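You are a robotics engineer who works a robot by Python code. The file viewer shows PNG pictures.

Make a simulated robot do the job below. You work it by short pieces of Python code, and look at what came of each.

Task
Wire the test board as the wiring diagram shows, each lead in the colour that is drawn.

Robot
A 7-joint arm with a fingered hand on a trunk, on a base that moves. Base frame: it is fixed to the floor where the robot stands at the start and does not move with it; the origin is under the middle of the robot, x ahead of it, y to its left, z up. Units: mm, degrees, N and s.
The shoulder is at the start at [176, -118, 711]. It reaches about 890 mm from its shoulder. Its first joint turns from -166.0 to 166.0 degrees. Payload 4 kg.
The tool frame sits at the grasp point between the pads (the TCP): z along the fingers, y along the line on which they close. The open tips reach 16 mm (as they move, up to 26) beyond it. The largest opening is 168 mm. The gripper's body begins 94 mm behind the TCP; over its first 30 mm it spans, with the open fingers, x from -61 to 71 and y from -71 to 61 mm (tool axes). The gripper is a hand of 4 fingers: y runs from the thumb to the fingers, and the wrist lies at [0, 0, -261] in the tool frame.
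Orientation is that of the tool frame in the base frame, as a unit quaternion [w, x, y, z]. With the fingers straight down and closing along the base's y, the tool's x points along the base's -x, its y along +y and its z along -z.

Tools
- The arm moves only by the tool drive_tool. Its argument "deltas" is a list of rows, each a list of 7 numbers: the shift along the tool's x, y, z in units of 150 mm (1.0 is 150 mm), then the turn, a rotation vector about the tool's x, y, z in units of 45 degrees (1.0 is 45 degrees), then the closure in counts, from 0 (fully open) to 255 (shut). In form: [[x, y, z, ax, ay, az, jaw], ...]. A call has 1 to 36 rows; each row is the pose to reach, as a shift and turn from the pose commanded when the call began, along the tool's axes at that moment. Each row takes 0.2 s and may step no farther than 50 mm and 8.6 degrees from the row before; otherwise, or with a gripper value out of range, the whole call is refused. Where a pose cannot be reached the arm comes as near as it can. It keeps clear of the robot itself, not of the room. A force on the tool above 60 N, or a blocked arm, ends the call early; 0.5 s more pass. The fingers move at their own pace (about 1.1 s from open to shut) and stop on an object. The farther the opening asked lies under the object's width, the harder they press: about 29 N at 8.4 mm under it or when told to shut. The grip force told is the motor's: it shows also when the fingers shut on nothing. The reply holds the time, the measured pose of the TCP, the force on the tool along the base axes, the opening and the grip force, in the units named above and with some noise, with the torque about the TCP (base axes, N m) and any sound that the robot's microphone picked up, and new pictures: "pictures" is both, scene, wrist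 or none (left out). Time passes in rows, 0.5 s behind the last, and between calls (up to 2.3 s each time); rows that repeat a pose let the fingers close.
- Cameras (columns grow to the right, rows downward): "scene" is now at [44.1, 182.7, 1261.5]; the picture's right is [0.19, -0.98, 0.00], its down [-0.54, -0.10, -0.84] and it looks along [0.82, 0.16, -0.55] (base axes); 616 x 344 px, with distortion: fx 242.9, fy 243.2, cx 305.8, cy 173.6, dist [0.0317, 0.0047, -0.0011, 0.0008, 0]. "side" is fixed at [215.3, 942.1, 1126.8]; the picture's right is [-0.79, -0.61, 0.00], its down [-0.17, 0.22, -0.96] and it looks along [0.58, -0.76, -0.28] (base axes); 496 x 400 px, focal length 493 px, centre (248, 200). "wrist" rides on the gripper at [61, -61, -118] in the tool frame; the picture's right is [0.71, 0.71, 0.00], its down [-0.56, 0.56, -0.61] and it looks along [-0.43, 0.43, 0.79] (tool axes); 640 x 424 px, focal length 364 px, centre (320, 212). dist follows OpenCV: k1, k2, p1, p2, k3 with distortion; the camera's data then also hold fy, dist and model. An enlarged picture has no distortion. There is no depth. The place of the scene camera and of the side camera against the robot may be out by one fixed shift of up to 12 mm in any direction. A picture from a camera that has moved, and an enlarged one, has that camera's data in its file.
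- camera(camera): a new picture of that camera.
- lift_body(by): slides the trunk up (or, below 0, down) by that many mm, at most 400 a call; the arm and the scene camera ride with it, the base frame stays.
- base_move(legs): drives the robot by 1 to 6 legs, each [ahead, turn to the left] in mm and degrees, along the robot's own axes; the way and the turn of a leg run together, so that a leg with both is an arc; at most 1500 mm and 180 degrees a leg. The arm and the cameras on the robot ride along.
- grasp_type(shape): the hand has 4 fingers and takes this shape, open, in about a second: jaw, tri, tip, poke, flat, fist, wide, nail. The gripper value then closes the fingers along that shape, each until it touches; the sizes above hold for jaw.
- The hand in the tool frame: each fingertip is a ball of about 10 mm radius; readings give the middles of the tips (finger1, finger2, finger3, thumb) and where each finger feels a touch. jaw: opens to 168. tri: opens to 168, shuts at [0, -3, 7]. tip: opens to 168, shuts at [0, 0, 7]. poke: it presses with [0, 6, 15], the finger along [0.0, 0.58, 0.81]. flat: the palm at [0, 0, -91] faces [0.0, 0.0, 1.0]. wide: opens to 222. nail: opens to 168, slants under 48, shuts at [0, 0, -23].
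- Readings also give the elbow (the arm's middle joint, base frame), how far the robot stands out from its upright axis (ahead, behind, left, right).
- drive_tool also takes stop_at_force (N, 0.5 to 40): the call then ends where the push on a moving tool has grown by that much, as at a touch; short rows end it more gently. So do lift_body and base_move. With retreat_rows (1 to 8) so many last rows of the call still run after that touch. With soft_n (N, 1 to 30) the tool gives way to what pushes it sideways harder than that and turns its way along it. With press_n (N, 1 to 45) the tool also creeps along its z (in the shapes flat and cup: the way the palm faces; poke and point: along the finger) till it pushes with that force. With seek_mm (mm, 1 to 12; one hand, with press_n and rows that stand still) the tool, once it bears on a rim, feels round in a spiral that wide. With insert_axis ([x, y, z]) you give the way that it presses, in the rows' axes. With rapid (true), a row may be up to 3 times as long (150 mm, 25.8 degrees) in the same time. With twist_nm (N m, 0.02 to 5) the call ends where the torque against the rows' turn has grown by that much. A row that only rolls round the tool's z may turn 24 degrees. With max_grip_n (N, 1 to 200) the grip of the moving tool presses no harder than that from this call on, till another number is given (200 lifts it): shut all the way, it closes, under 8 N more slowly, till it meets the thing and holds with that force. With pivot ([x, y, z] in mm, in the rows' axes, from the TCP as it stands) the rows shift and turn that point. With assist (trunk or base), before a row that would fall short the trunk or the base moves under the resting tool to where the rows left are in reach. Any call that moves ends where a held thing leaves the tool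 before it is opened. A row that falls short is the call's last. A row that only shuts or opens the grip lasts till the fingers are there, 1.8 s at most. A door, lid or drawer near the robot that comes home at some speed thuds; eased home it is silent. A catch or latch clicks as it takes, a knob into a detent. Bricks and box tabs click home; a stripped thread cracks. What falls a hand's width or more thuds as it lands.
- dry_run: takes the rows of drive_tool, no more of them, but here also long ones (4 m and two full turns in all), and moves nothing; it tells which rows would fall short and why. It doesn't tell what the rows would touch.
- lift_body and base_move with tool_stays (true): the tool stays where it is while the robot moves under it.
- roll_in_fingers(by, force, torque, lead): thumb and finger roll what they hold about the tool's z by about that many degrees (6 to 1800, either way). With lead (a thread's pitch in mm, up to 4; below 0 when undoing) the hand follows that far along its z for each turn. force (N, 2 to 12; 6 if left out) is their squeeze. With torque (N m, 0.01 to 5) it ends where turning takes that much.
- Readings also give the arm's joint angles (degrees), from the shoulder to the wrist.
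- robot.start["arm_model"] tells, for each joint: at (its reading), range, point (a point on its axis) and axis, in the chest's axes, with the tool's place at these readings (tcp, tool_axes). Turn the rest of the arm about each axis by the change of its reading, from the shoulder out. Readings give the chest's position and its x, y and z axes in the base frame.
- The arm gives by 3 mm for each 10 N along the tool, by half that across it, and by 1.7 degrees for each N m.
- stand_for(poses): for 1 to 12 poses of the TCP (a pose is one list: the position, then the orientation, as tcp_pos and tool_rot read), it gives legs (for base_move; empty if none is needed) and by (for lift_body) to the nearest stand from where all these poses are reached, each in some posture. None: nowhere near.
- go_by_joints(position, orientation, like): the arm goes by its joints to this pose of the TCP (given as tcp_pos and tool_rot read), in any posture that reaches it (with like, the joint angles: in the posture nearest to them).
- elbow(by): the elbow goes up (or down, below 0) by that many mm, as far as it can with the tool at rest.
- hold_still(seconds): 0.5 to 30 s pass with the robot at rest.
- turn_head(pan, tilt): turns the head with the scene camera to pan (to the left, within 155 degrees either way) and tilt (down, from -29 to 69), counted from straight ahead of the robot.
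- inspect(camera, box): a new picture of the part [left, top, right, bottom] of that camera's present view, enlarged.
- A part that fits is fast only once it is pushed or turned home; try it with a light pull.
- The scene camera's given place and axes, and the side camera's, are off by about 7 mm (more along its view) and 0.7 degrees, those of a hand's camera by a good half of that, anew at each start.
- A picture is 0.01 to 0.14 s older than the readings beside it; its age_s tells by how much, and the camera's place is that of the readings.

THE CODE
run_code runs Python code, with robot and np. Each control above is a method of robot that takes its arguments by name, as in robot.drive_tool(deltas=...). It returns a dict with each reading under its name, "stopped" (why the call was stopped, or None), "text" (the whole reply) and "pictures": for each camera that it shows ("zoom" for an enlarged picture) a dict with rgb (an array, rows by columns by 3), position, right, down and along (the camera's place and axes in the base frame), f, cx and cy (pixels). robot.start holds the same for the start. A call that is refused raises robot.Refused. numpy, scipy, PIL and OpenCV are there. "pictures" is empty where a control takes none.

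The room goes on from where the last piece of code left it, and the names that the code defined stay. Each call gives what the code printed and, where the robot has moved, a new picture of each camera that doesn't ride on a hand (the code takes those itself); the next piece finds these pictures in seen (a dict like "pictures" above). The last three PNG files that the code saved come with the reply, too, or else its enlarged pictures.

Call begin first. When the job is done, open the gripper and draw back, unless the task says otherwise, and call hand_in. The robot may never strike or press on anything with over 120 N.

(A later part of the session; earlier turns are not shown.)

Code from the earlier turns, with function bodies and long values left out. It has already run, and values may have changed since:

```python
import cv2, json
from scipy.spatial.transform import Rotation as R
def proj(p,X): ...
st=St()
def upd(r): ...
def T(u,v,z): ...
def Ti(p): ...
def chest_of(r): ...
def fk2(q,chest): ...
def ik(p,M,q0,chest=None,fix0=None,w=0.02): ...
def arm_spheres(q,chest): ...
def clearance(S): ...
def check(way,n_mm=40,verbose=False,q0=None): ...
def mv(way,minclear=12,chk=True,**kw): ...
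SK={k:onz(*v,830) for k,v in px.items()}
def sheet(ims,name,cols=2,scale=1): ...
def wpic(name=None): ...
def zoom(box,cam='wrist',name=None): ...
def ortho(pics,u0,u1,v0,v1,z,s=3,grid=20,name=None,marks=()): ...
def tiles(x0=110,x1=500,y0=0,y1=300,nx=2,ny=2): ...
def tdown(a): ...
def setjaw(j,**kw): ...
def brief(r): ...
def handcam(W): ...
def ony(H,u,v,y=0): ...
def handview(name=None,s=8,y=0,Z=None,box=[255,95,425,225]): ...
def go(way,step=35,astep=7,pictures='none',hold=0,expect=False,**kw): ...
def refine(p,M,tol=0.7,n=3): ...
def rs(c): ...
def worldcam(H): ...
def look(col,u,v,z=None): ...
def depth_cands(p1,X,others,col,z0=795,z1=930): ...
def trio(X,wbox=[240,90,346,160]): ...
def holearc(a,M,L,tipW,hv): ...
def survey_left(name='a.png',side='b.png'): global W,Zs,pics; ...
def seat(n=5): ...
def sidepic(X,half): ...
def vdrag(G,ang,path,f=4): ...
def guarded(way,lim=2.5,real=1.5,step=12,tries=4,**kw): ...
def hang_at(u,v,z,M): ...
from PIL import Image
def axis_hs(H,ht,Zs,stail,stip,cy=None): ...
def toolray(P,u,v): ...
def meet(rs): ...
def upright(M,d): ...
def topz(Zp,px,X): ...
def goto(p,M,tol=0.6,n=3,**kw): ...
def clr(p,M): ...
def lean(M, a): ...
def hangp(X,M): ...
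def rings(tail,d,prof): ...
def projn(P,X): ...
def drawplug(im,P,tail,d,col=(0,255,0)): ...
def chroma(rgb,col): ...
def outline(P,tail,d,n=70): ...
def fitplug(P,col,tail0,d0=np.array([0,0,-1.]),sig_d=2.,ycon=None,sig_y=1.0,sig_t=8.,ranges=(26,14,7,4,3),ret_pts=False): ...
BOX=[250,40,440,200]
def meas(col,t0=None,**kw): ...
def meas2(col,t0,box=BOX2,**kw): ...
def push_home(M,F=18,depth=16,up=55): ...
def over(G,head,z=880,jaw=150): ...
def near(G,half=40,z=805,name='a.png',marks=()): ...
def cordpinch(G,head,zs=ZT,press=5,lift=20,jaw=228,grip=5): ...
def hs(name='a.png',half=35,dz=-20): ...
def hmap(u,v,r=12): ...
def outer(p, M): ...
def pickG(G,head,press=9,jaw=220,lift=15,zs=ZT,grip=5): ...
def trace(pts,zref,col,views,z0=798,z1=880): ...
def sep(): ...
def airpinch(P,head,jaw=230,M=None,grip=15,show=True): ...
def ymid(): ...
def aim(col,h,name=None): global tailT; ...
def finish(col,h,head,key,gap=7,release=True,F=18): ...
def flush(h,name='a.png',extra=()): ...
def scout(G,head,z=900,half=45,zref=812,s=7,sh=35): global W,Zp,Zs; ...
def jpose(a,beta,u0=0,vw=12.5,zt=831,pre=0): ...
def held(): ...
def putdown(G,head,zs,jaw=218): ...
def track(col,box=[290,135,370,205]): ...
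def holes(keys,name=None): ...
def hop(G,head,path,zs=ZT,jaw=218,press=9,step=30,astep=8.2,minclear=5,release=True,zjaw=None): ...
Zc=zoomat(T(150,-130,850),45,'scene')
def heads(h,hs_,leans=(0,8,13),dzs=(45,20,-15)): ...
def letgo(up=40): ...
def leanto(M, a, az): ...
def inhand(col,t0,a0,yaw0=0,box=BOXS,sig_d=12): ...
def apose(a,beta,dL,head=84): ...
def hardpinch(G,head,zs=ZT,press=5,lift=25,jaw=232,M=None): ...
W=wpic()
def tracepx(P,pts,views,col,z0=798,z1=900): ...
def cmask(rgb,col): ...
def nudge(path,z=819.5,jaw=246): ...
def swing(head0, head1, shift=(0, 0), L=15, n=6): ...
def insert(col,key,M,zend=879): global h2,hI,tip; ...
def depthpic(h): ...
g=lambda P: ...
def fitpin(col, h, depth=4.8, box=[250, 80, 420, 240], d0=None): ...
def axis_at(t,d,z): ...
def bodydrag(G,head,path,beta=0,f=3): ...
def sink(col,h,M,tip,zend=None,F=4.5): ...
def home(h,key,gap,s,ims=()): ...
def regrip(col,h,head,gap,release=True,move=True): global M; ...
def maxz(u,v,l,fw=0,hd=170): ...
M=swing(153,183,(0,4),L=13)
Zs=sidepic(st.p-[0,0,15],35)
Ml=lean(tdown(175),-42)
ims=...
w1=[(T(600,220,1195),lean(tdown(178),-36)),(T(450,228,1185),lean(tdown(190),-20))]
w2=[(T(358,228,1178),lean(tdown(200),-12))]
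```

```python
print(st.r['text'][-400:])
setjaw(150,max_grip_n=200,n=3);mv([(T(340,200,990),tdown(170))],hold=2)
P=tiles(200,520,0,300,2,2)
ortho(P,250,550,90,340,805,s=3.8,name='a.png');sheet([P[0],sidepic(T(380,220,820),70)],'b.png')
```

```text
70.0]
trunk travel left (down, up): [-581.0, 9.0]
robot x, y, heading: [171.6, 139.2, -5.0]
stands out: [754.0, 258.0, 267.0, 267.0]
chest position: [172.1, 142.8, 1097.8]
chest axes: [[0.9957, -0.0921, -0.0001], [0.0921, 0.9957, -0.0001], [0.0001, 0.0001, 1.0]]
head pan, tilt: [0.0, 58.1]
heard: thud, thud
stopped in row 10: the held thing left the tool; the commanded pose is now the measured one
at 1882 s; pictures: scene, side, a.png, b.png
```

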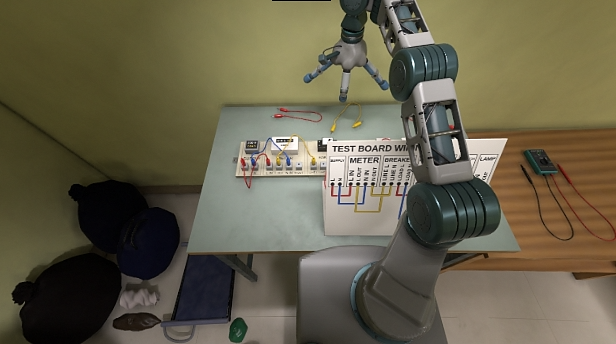

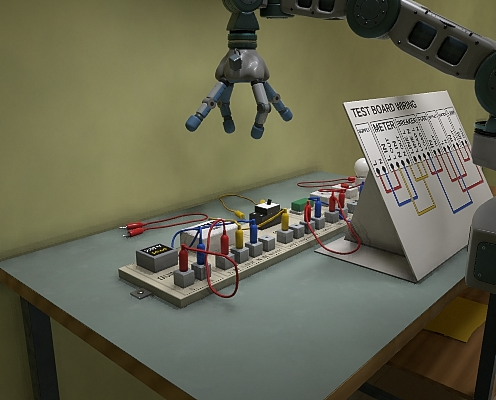

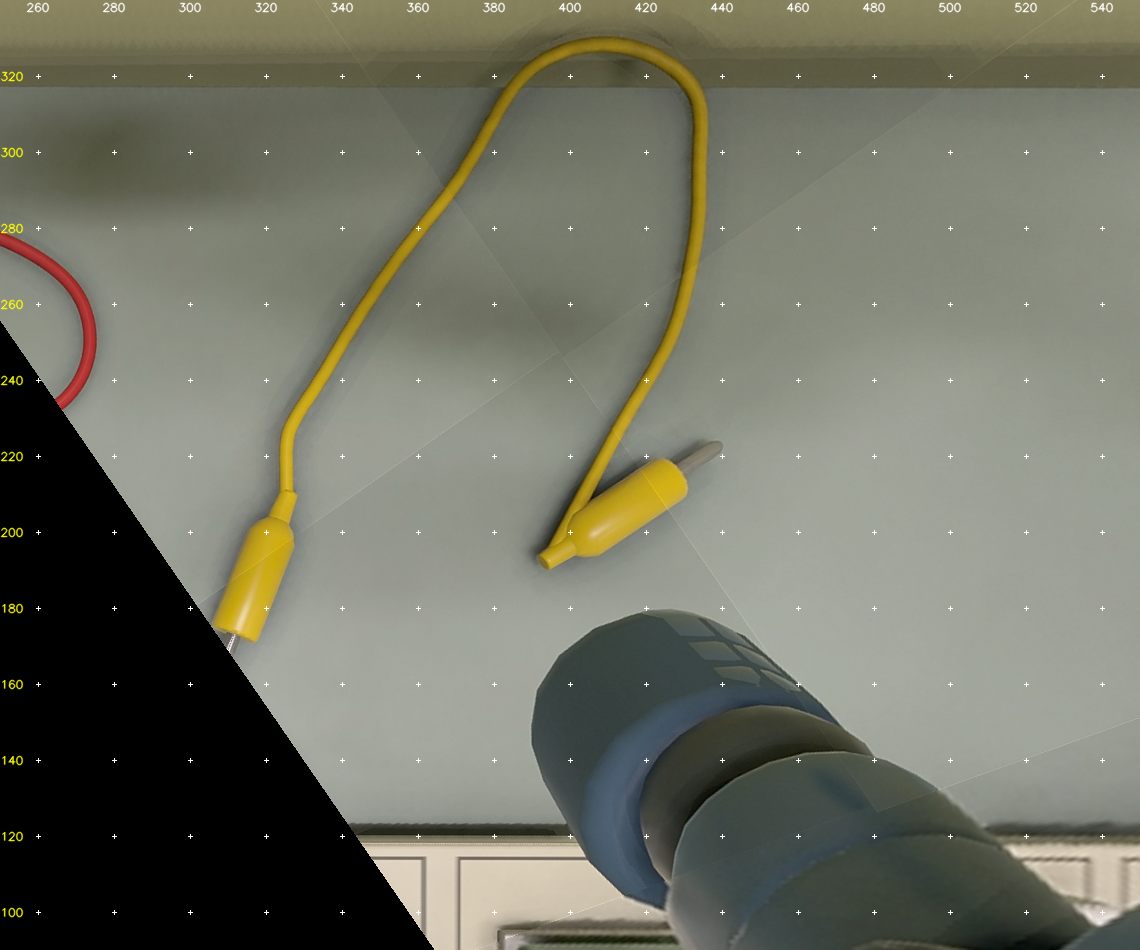

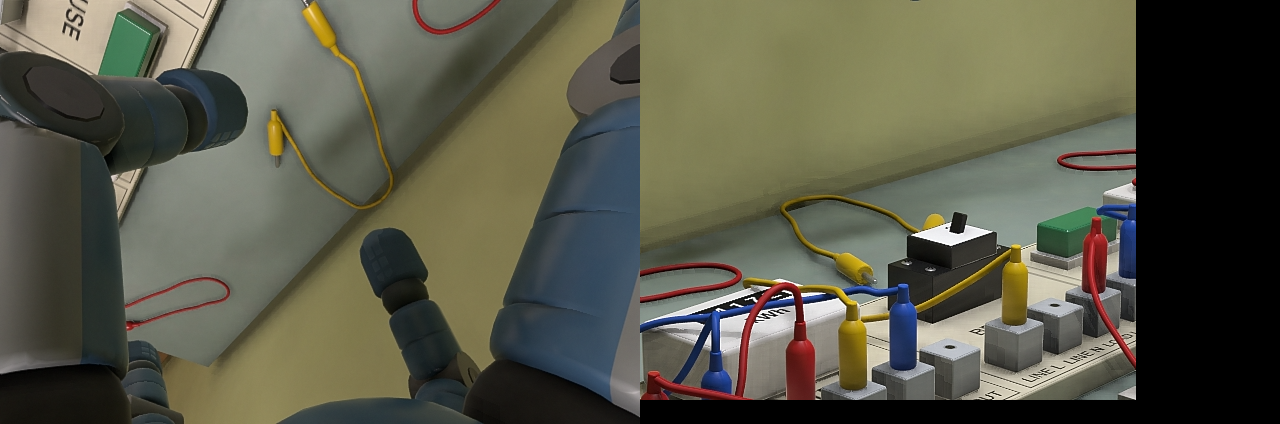

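```python
bodydrag((317.5,187.5),218,[(300,184,208),(255,186,198),(235,186,195)],beta=0)
M=tdown(200);mv([(T(265,197,880),M,215)],hold=2)
scout((262,198),200,half=60,zref=806.3,s=6,sh=35);Image.fromarray(W['rgb']).save('b.png')
```

```text
15 27 | 18 27 | 27 27 | 27 27 | Traceback (most recent call last):
  File "code326", line 1, in <module>
    bodydrag((317.5,187.5),218,[(300,184,208),(255,186,198),(235,186,195)],beta=0)
    ~~~~~~~~^^^^^^^^^^^^^^^^^^^^^^^^^^^^^^^^^^^^^^^^^^^^^^^^^^^^^^^^^^^^^^^^^^^^^^
  File "code307", line 5, in bodydrag
    mv([(P_(*G,880,M),M,246),(P_(*G,836,M),M,246)],hold=1,max_grip_n=200,minclear=5);refine(P_(*G,836,M),M,1,2)
    ~~^^^^^^^^^^^^^^^^^^^^^^^^^^^^^^^^^^^^^^^^^^^^^^^^^^^^^^^^^^^^^^^^^^^^^^^^^^^^^^
  File "code18", line 18, in mv
    if c['clear'][0]<minclear or c['err']>3: raise RuntimeError(str(c))
                                             ^^^^^^^^^^^^^^^^^^^^^^^^^^
RuntimeError: {'clear': (-41, 'elbow-card'), 'err': np.float64(0.7), 'lim': 1, 'q': [55.0, -76.0, 88.0, 3.0, -10.0, 89.0, -8.0]}
at 1882 s; pictures: none, as the robot has not moved
```

```python
print(st.r['joint angles'],st.r['elbow'],clearance(arm_spheres(np.array(st.r['joint angles']),chest_of(st.r))))
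r=upd(robot.elbow(by=150));print(r['joint angles'],r['elbow'],r['stopped']);brief(r)
print(check([(T(317,187,836),tdown(218))]))
```

```text
[33.9, -43.6, 56.0, 33.8, -52.8, 90.3, 72.4] [597.3, 50.1, 1211.9] (80, 'upper-card')
[33.9, -43.5, 55.9, 33.9, -52.9, 90.3, 72.3] [598.7, 49.1, 1215.2] None
t 1882.3 tcp [340.8 200.  990.3] F [-0.3, 0.6, 0.2] gap 70.2 grip 0.2 tips [0.5, 44.1, 6.0] [0.2, -43.9, 6.2] touch None 
{'clear': (-45, 'elbow-card'), 'err': np.float64(0.4), 'lim': 1, 'q': [56.0, -78.0, 89.0, 3.0, -3.0, 88.0, -14.0]}
at 1882 s; pictures: scene, side
```

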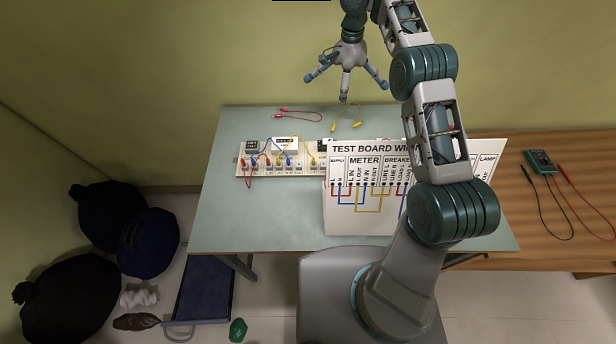

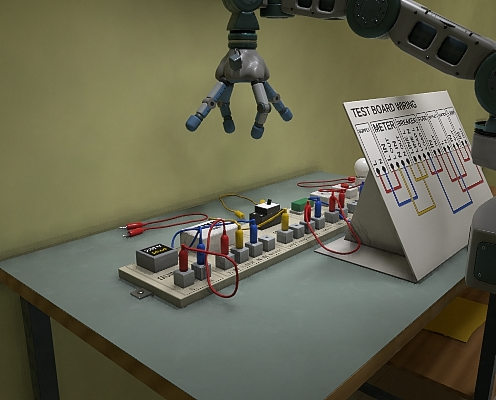

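```python
qa=np.array(st.r['joint angles']);ch=chest_of(st.r)
Mt=tdown(170);pt=T(340,150,1030)
qb,e=ik(pt,Mt,np.array([-2,-5,27,80,0,70,15.]),ch);print(qb,e)
```

```text
[-1.2 -4.9 18.4 87.6  0.  74.  15.9] 0.0019554850387370785
at 1882 s; pictures: none, as the robot has not moved
```

```python
for s in np.linspace(0,1,9):
    q=qa+(qb-qa)*s;P_,_,Rm=fk2(q,ch);S=arm_spheres(q,ch)
    print(round(s,2),Ti(P_[7]).round(0),'tilt',round(np.degrees(np.arccos(-Rm[2,2]))),clearance(S),'vmax',round(max(Ti(x)[1]+r_ for x,r_,n in S)))
```

```text
0.0 [339. 199. 991.] tilt 0 (80, 'upper-card') vmax 272
0.12 [ 332.  201. 1001.] tilt 1 (75, 'link0-card') vmax 275
0.25 [ 326.  202. 1009.] tilt 3 (70, 'link0-card') vmax 276
0.38 [ 322.  200. 1017.] tilt 3 (65, 'link0-card') vmax 274
0.5 [ 321.  197. 1022.] tilt 4 (62, 'link0-card') vmax 271
0.62 [ 322.  190. 1026.] tilt 3 (59, 'link0-card') vmax 264
0.75 [ 326.  180. 1029.] tilt 3 (57, 'link0-card') vmax 254
0.88 [ 332.  167. 1030.] tilt 2 (56, 'link0-card') vmax 240
code329:3: RuntimeWarning: invalid value encountered in arccos
  print(round(s,2),Ti(P_[7]).round(0),'tilt',round(np.degrees(np.arccos(-Rm[2,2]))),clearance(S),'vmax',round(max(Ti(x)[1]+r_ for x,r_,n in S)))
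Traceback (most recent call last):
  File "code329", line 3, in <module>
    print(round(s,2),Ti(P_[7]).round(0),'tilt',round(np.degrees(np.arccos(-Rm[2,2]))),clearance(S),'vmax',round(max(Ti(x)[1]+r_ for x,r_,n in S)))
                                               ~~~~~^^^^^^^^^^^^^^^^^^^^^^^^^^^^^^^^^
ValueError: cannot convert float NaN to integer
at 1882 s; pictures: none, as the robot has not moved
```

```python
def quat(Mm): x,y,z,w=R.from_matrix(Mm).as_quat();return [w,x,y,z]
r=upd(robot.go_by_joints(position=pt.tolist(),orientation=quat(Mt),like=qb.tolist()));print(r['joint angles'],r['stopped'],r['trunk travel left (down, up)']);brief(r)
print(check([(T(317,187,836),tdown(218))]))
```

```text
[-1.3, -4.9, 18.1, 88.0, -0.2, 73.9, 16.2] None [-581.0, 9.0]
t 1884.3 tcp [ 339.7  149.2 1028.4] F [-0.4, -0.1, 0.5] gap 70.2 grip 0.1 tips [0.8, 43.8, 6.9] [0.2, -43.9, 6.2] touch None 
{'clear': (56, 'link0-card'), 'err': np.float64(0.0), 'lim': 48, 'q': [3.0, -13.0, 44.0, 88.0, -0.0, 48.0, -28.0]}
at 1884 s; pictures: scene, side
```

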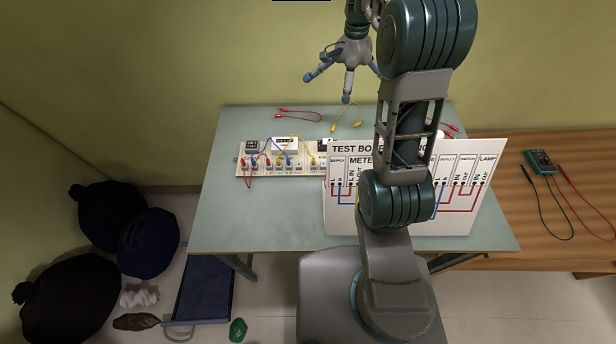

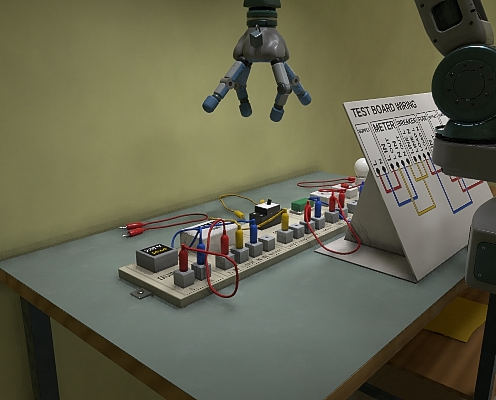

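```python
_clear0=clearance
def clearance(S):
    b=_clear0(S);w=min((round(334-Ti(x)[1]-r_),n+'-wall') for x,r_,n in S)
    return w if w[0]<b[0] else b
mv([(T(320,185,930),tdown(218),246)],hold=1)
bodydrag((317.5,187.5),218,[(300,184,208),(255,186,198),(235,186,195)],beta=0)
M=tdown(200);mv([(T(265,197,880),M,215)],hold=2)
scout((262,198),200,half=60,zref=806.3,s=6,sh=35);Image.fromarray(W['rgb']).save('b.png')
```

```text
15 27 | 18 27 | 27 27 | 27 27 | t 1890.6 tcp [317.5 185.4 822.8] F [0.0, 1.0, 0.8] gap 5.3 grip 0.1 tips [-0.1, 11.7, 7.2] [-0.5, -13.0, 7.0] touch [None, [-3.3, 7.1, 13.1], None, [3.3, -6.4, 13.0]] 
t 1894.7 tcp [235.7 186.  819.8] F [0.3, -1.5, 3.1] gap 6.7 grip 0.2 tips [0.4, 12.6, 7.0] [0.4, -11.8, 6.9] touch [None, [-0.9, 7.0, 11.0], None, [1.5, -5.6, 11.5]]
at 1897 s; pictures: scene, side, a.png, b.png
```

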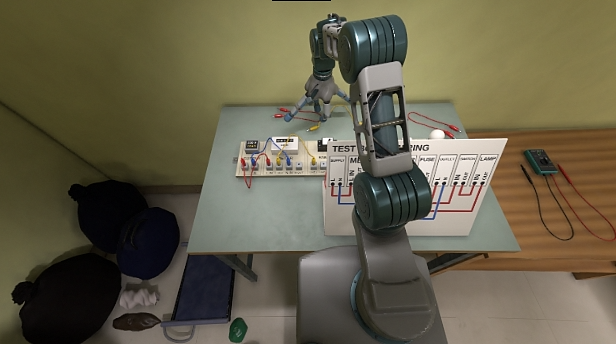

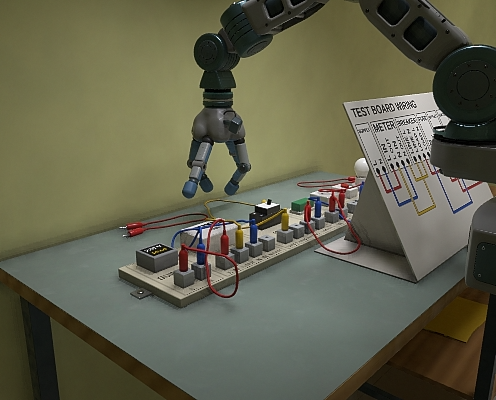

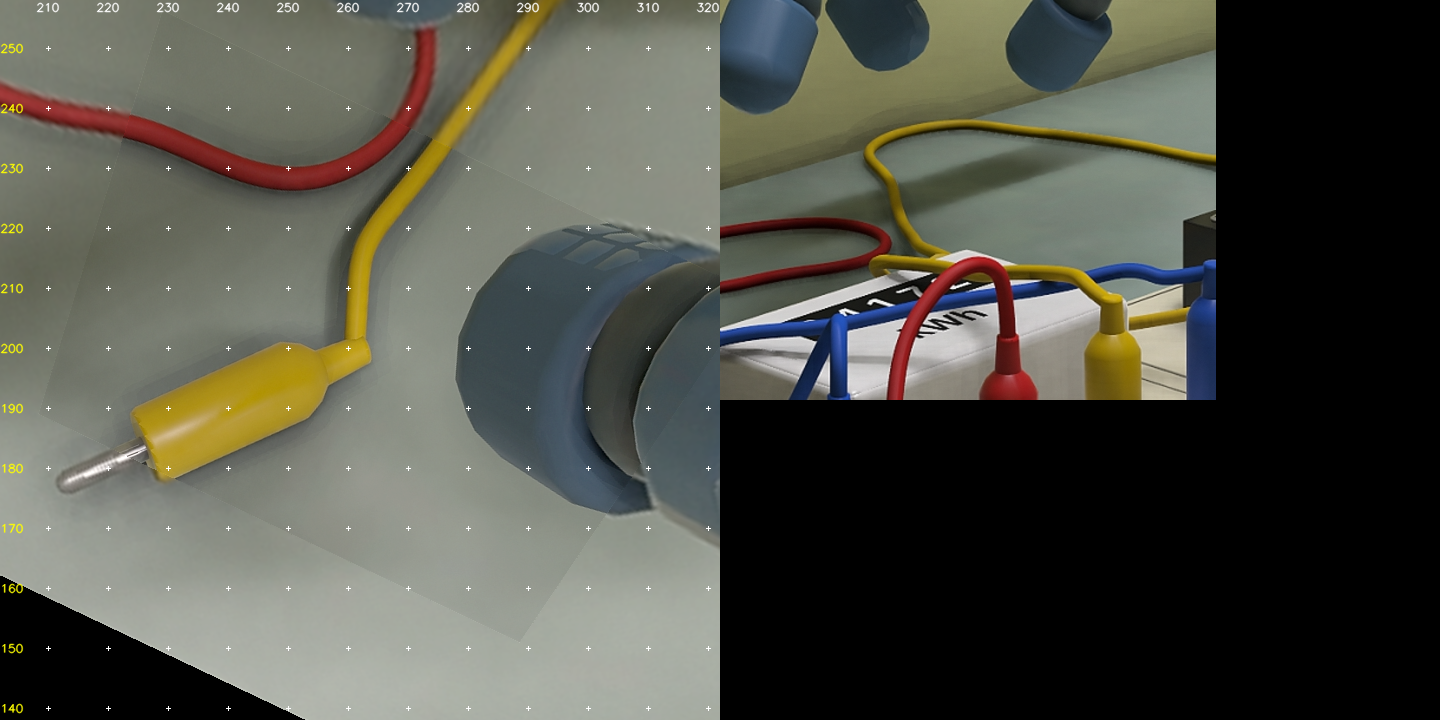

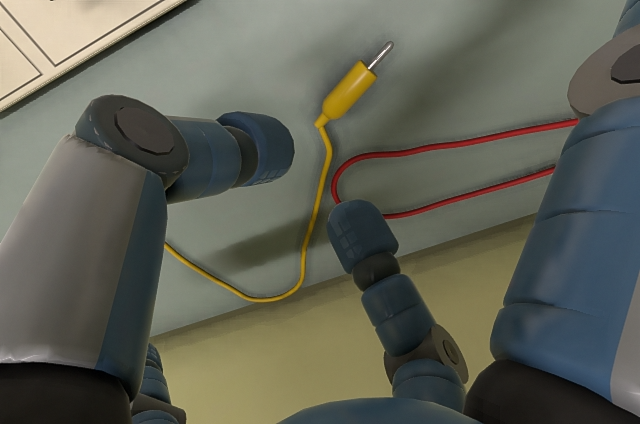

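```python
vdrag((281,241),209,[(298,226,205),(308,208,195)],f=4)
M=tdown(210);mv([(T(268,205,880),M,215)],hold=2)
scout((265,200),200,half=60,zref=806.3,s=6,sh=35);Image.fromarray(W['rgb']).save('b.png')
```

```text
clearance now (20, 'outer-wall')
t 1900.6 tcp [278.8 241.6 820.7] F [0.3, -1.6, 1.6] gap 4.9 grip 0.1 tips [1.0, 11.8, 7.5] [-0.4, -12.2, 6.5] touch None 
t 1903.0 tcp [308.2 208.8 820. ] F [1.2, 0.9, 2.4] gap 5.6 grip 0.0 tips [-0.5, 11.5, 6.0] [-0.4, -12.2, 6.5] touch None
at 1906 s; pictures: scene, side, a.png, b.png
```

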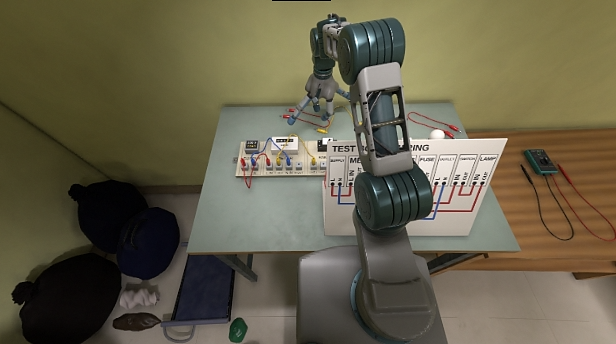

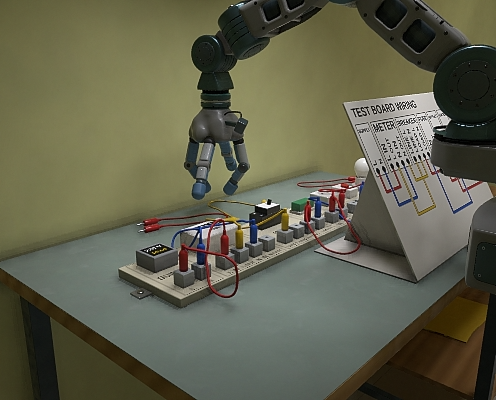

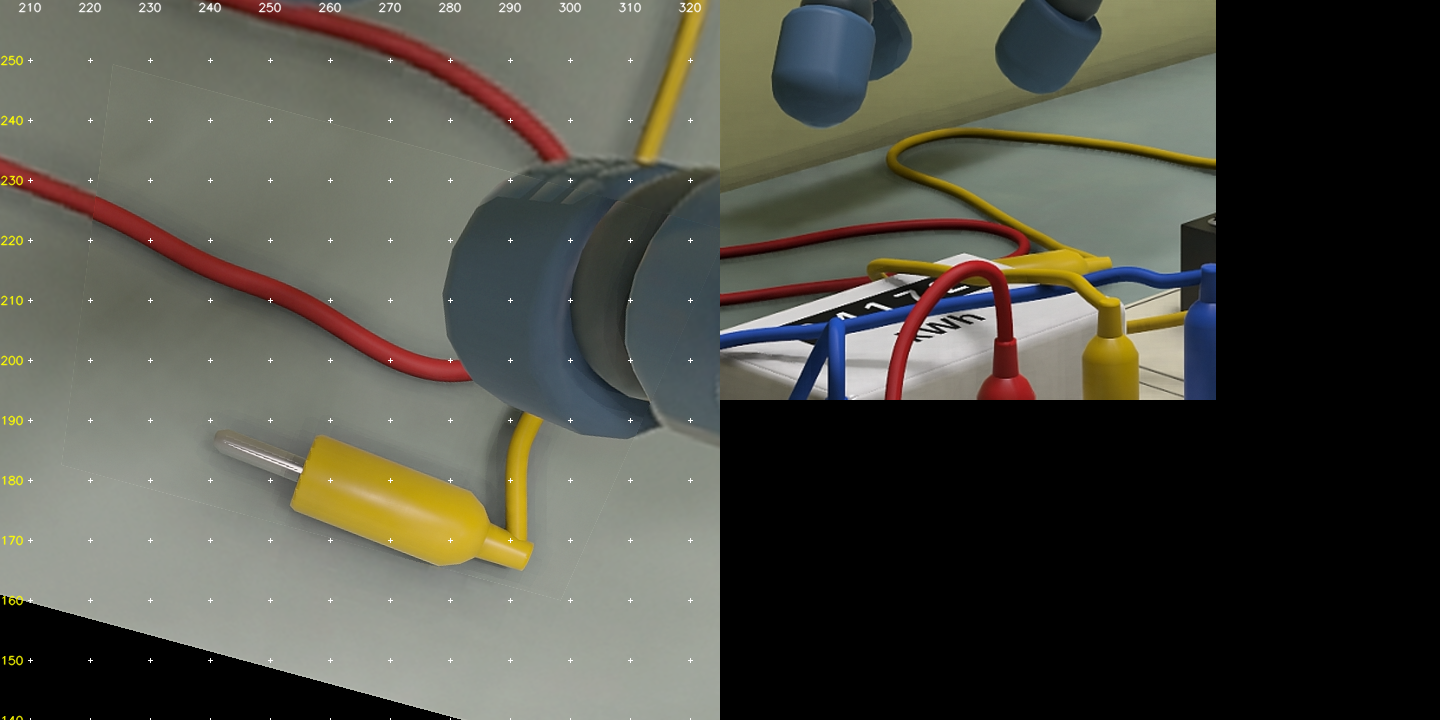

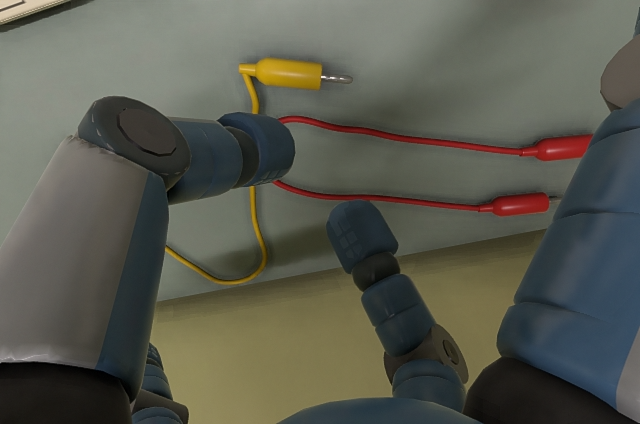

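```python
mv([(T(340,200,920),tdown(212),246),(T(410,200,900),tdown(214),246)],hold=1)
Wd=wpic();ortho([Wd],370,470,160,260,806.3,s=6,grid=10,name='b.png')
bodydrag((416,206.3),214,[(445,208,200),(500,200,180),(560,198,178)],beta=0)
mv([(T(400,190,1000),tdown(170),150)],hold=2)
P=tiles(200,520,0,300,2,2)
mv([(T(270,190,1000),tdown(170),150)],hold=2)
P2=tiles(200,520,0,300,2,2)
ortho(P2+P,230,630,100,330,805,s=3.1,name='a.png');sheet([P[0],P2[0]],'c.png')
```

```text
27 27 | 27 27 | 27 27 | 27 27 | t 1912.1 tcp [416.6 206.1 824. ] F [-0.1, -0.5, 0.8] gap 6.7 grip 0.1 tips [-0.7, 12.1, 6.3] [-0.2, -12.2, 6.1] touch [None, None, None, [1.7, -7.5, 11.3]] 
t 1918.8 tcp [558.8 199.3 818.9] F [0.3, 0.8, 3.0] gap 6.2 grip 0.1 tips [-0.6, 13.0, 6.3] [0.1, -11.7, 6.7] touch [None, [2.1, 5.4, 10.7], None, [1.7, -6.1, 10.9]]
at 1923 s; pictures: scene, side, b.png, a.png, c.png
```

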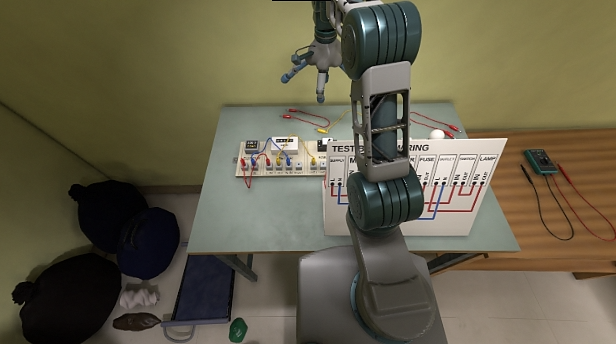

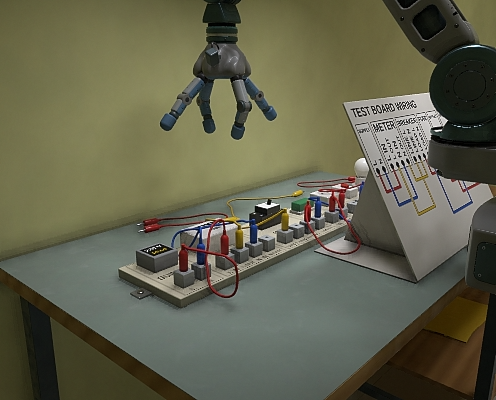

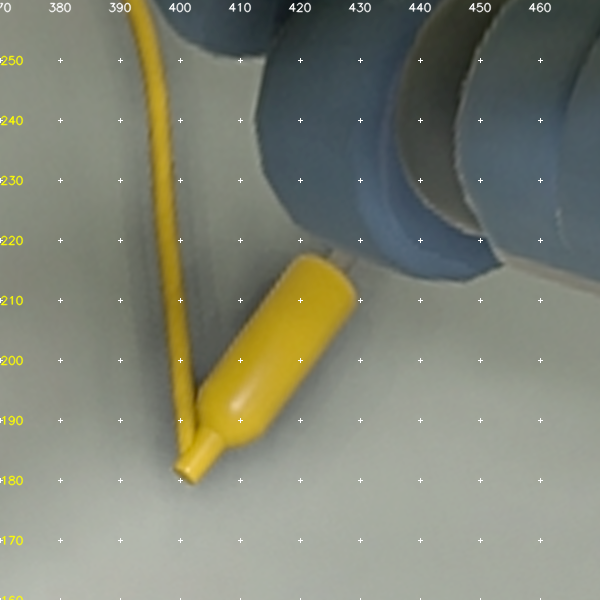

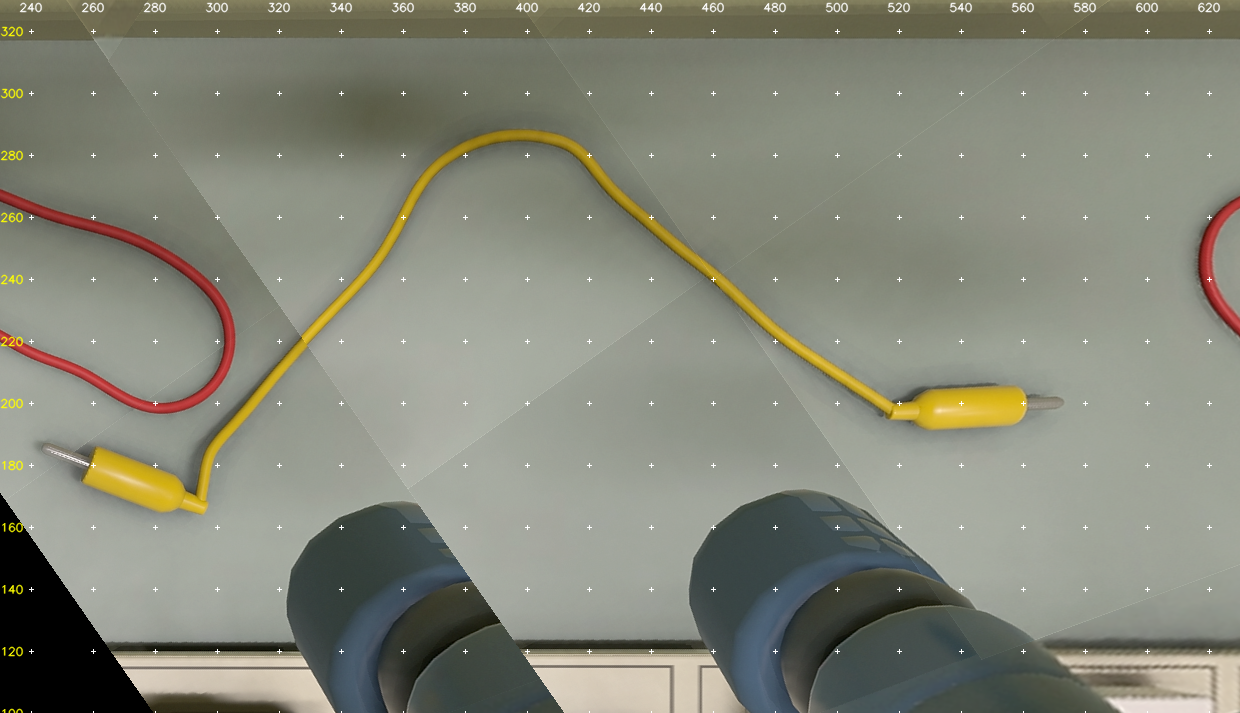

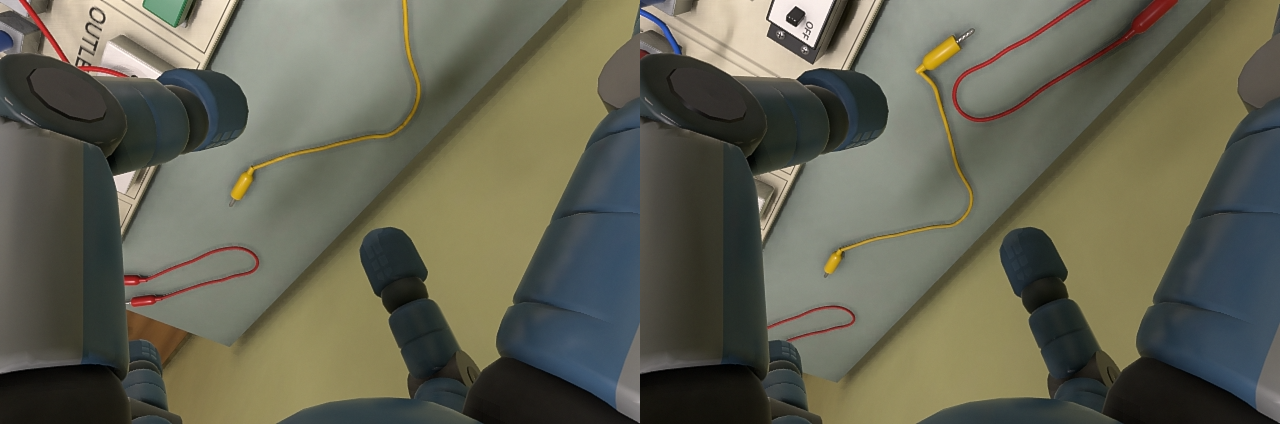

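```python
tailT=np.array([11.5,-0.8,6.5]);h=SK['BLN']
for hd in (325,335,345,355):
    print(hd,[min(clr(hangp(h+[0,0,dz],lean(tdown(hd),l)),lean(tdown(hd),l)) for dz in (45,20,-15)) for l in (0,8)],[clr(h+[0,0,z],tdown(hd))[0] for z in (20,35,75)],outer(h+[0,0,22],tdown(hd)))
G=(508.5,204);M=tdown(330)
way=[(T(400,180,980),tdown(240),220),(T(*G,930),M),(T(*G,868),M)]
print(check(way));mv(way,hold=2);refine(T(*G,868),M,1,2);print(st.r['joint angles'])
scout((515,200),330,half=35,zref=806,s=10,sh=25)
```

```text
325 [(6, 'outer-fin'), (10, 'outer-fin')] [5, 7, 13] [[59, 50, 41], [15, 6, 1]]
335 [(22, 'palm-card'), (28, 'outer-fin')] [24, 26, 17] [[59, 50, 39], [15, 8, 32]]
345 [(16, 'pinch-card'), (30, 'pinch-card')] [32, 27, 17] [[50, 41, 32], [50, 41, 32]]
355 [(10, 'pinch-card'), (25, 'pinch-card')] [32, 27, 17] [[-17, -27, 12], [-17, -27, 6]]
{'clear': (10, 'outer-wall'), 'err': np.float64(0.0), 'lim': 16, 'q': [27.0, -22.0, 46.0, 77.0, 0.0, 57.0, -155.0]}
Traceback (most recent call last):
  File "code334", line 6, in <module>
    print(check(way));mv(way,hold=2);refine(T(*G,868),M,1,2);print(st.r['joint angles'])
                      ~~^^^^^^^^^^^^
  File "code18", line 18, in mv
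    if c['clear'][0]<minclear or c['err']>3: raise RuntimeError(str(c))
                                             ^^^^^^^^^^^^^^^^^^^^^^^^^^
RuntimeError: {'clear': (10, 'outer-wall'), 'err': np.float64(0.0), 'lim': 16, 'q': [27.0, -22.0, 46.0, 77.0, 0.0, 57.0, -155.0]}
at 1923 s; pictures: none, as the robot has not moved
```

```python
way=[(T(330,150,990),tdown(200),220),(T(440,150,990),tdown(315)),(T(*G,930),M),(T(*G,868),M)]
print(check(way));mv(way,hold=2);refine(T(*G,868),M,1,2);print(st.r['joint angles'])
scout((515,200),330,half=35,zref=806,s=10,sh=25)
```

```text
{'clear': (48, 'outer-wall'), 'err': np.float64(0.0), 'lim': 16, 'q': [27.0, -22.0, 46.0, 77.0, 0.0, 57.0, -156.0]}
[26.7, -20.9, 45.8, 76.9, -0.3, 57.2, -155.7]
at 1931 s; pictures: scene, side, a.png
```

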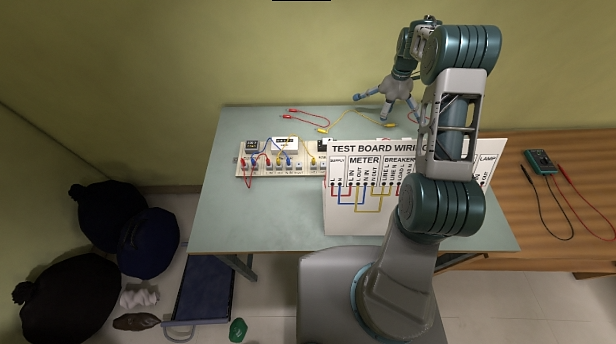

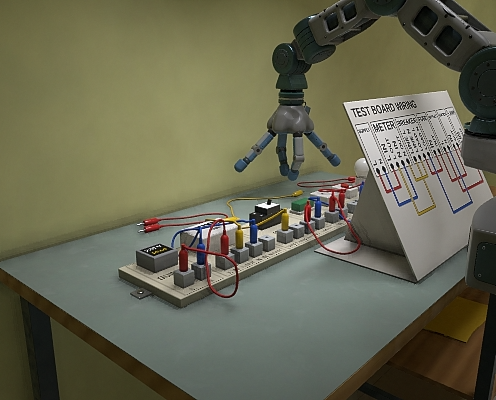

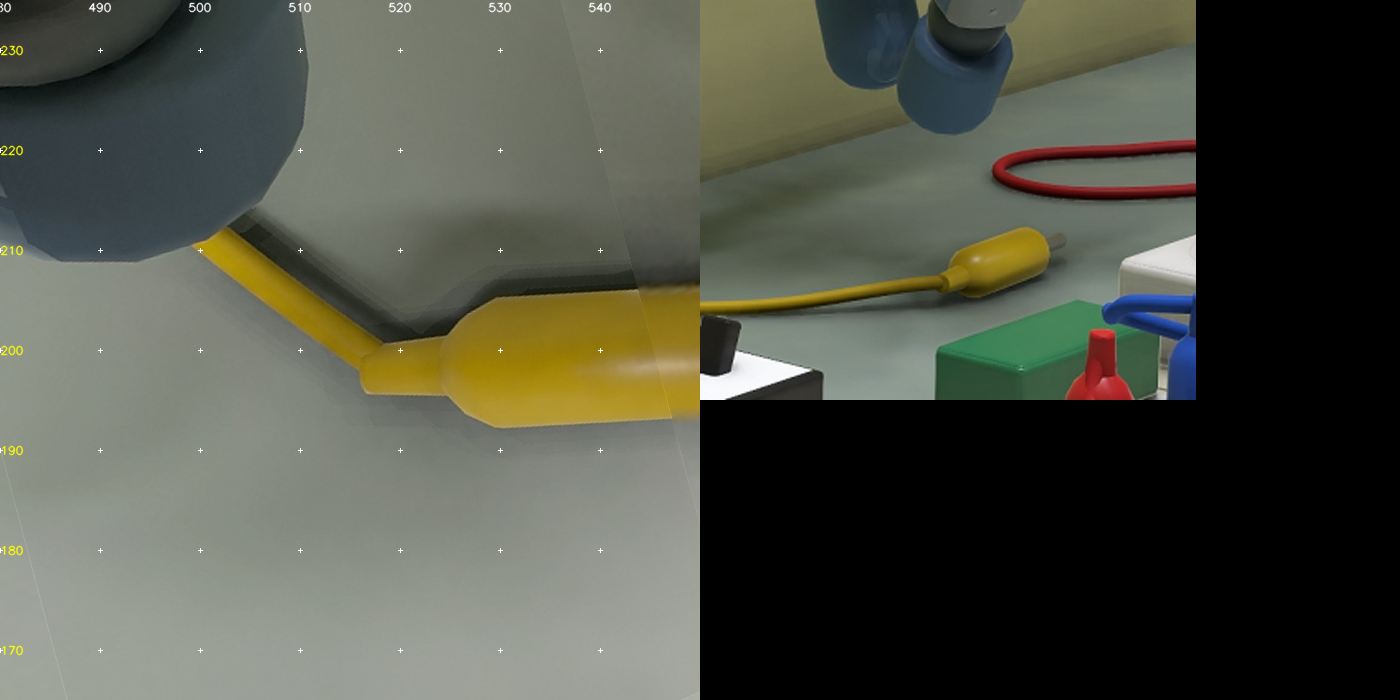

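```python
Z0=hardpinch((509.5,205.3),327,lift=20)
H,im1=handview();M=tdown(327)
r=go([(T(513,203,855),M),(T(518,200,876),M)],step=6,hold=4);brief(r);print(sep())
H,im=handview();Zs=sidepic(st.p-[0,0,15],35);sheet([Z0,im1,im,Zs],'a.png')
```

```text
outer [[20, 11, 2], [20, 11, 2]]
t 1936.1 tcp [510.8 205.  817.2] F [-0.3, 0.1, 0.5] gap 14.8 grip 0.1 tips [-0.6, 17.4, 6.5] [-0.8, -16.3, 6.6] touch [None, None, None, [-4.0, -17.6, 18.2]] 
t 1939.2 tcp [510.1 206.4 812.8] F [-0.93, -0.23, 4.66] gap 14.1 grip 28.7 tips [-0.4, 4.9, 1.3] [0.3, -8.1, 2.3] touch [[100.1, 0.3, 12.9], None, [-99.0, -0.2, 12.8], None] 
t 1940.1 tcp [510.1 206.4 812.8] F [-0.82, -0.41, 5.08] gap 14.2 grip 29.4 tips [-0.4, 4.9, 1.3] [0.3, -8.1, 2.3] touch [[99.6, 0.1, 12.7], None, [-98.8, 0.3, 14.2], None] 
t 1941.4 tcp [511.2 205.3 831.1] F [-0.4, 0.1, 0.6] gap 14.1 grip 28.7 tips [-0.4, 4.9, 1.3] [0.3, -8.1, 2.3] touch None 
sep 13.0
t 1944.0 tcp [517.1 201.3 875.4] F [-0.17, 0.3, -0.35] gap 14.1 grip 28.8 tips [-0.4, 4.9, 1.3] [0.3, -8.1, 2.3] touch None 
13.0
at 1944 s; pictures: scene, side, a.png
```

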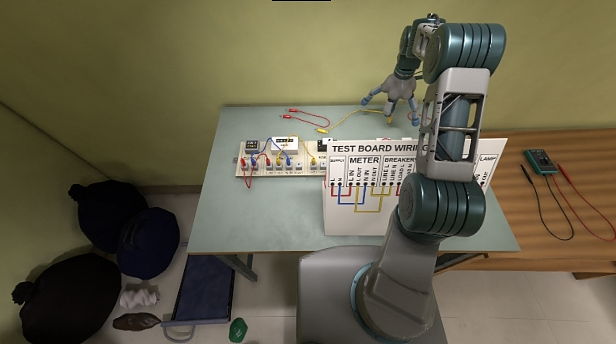

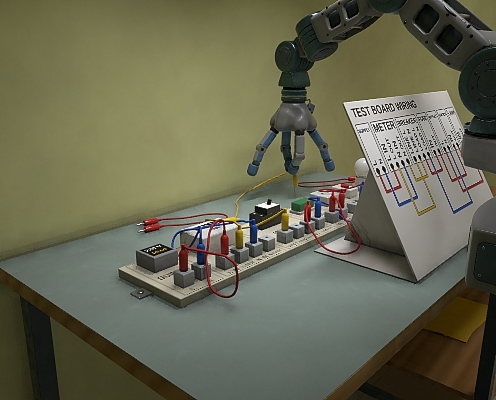

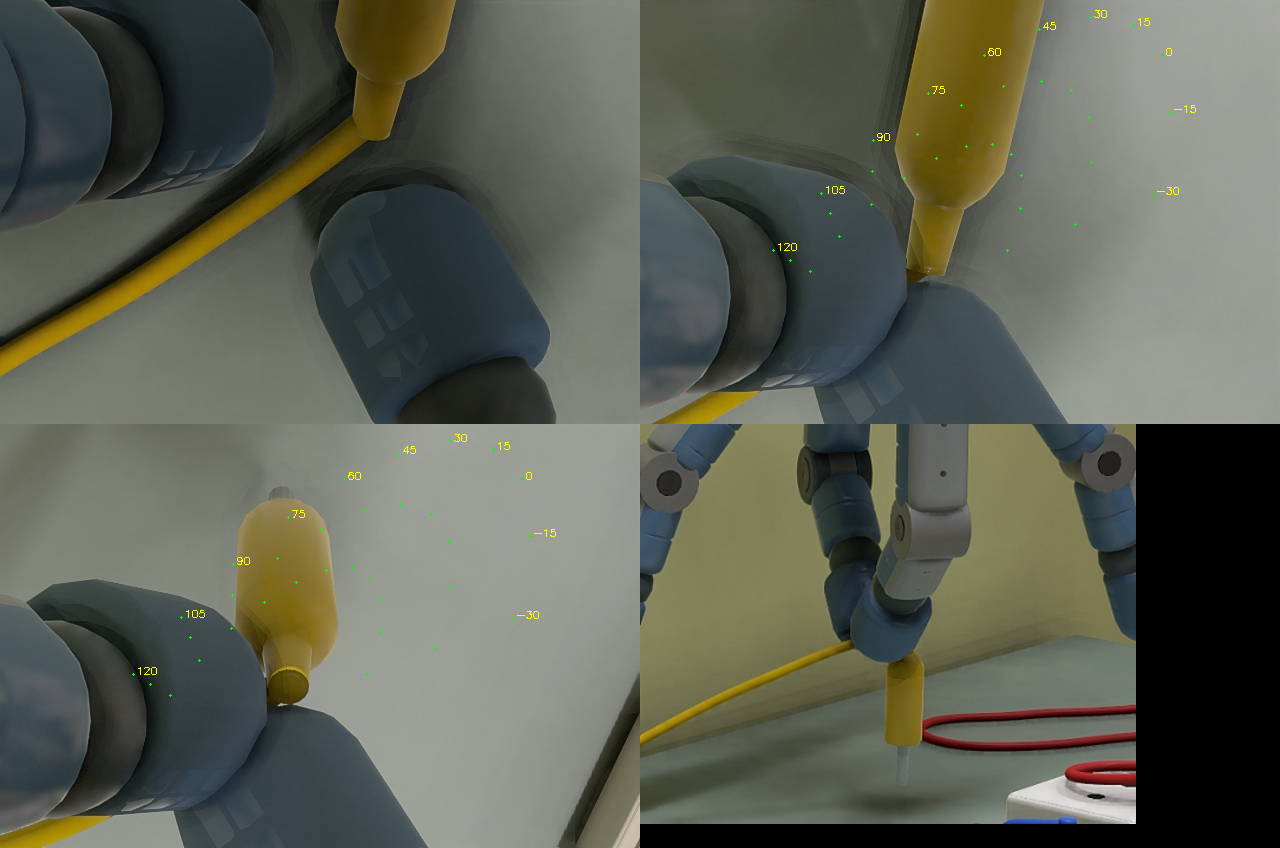

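```python
r=upd(robot.hold_still(seconds=0.5));brief(r);assert r['grip_force']>22
tailT=ony(H,289,261,ymid()+0.3);print(tailT)
h=SK['BLN'];M=lean(tdown(342),7);p1=hangp(h+[0,0,52],M)
way=[(T(490,185,950),tdown(330)),(T(380,130,975),tdown(336)),(T(275,55,965),M),(p1,M)]
print(check(way+[(hangp(h+[0,0,-15],M),M)]))
mv(way,step=14,astep=4,hold=3);brief(st.r)
sheet([zoom(BOX),wpic(),sidepic(T(270,70,880),90)],'a.png')
```

```text
t 1944.5 tcp [517.2 201.3 875.3] F [-0.19, 0.45, -0.05] gap 14.1 grip 29.3 tips [-0.4, 4.9, 1.3] [0.3, -8.1, 2.3] touch None 
[11.5 -1.3  4.6]
{'clear': (28, 'pinch-card'), 'err': np.float64(0.0), 'lim': 18, 'q': [14.0, -43.0, 19.0, 120.0, -5.0, 47.0, -130.0]}
t 1951.2 tcp [260.1   2.  951.6] F [-0.11, 0.34, 0.08] gap 14.1 grip 29.2 tips [-0.4, 4.9, 1.3] [0.3, -8.1, 2.3] touch None
at 1951 s; pictures: scene, side, a.png
```

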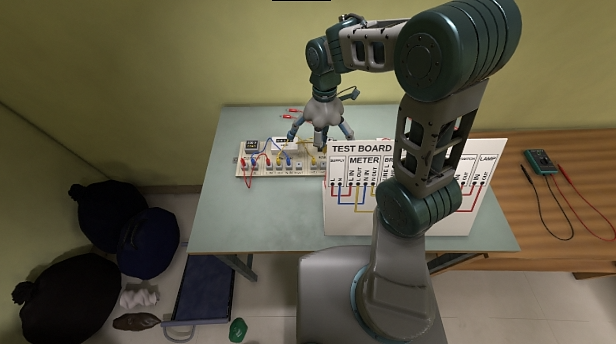

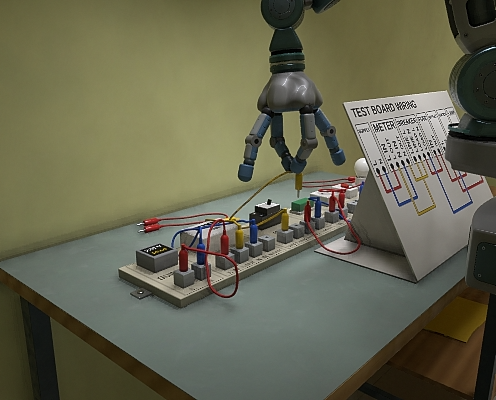

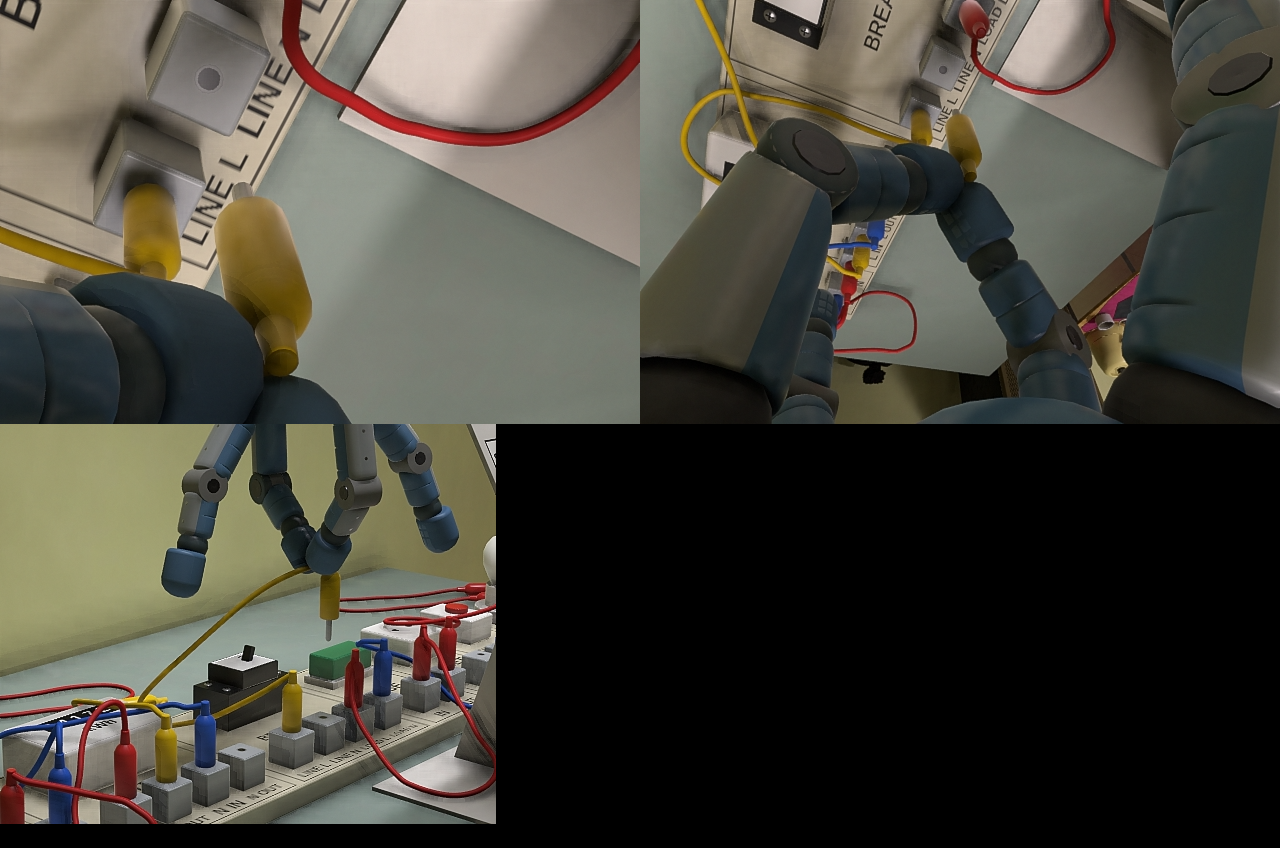

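```python
p=hangp(h+[0,0,18],M);mv([(p,M)],step=8,hold=4);brief(st.r)
tip,h2,o=aim('y',h);Zh=zoom(BOX);Hw=worldcam(handcam(Zh));im=g(Zh);c=proj(Hw,h);print(c);cv2.circle(im,(int(c[0]),int(c[1])),2,(255,0,0),-1);sheet([o,im],'a.png')
```

```text
t 1953.1 tcp [260.3   2.7 915.6] F [0.21, -0.11, -0.24] gap 14.1 grip 28.4 tips [-0.4, 4.9, 1.3] [0.3, -8.1, 2.3] touch None 
tail [11.2 -0.7  5. ] dir [-0.014, -0.002] tip [270.4  -0.8 855.5] 57 0.09 hole [269.4  -0.1 837.8]
[234.  144.3]
at 1953 s; pictures: scene, side, a.png
```

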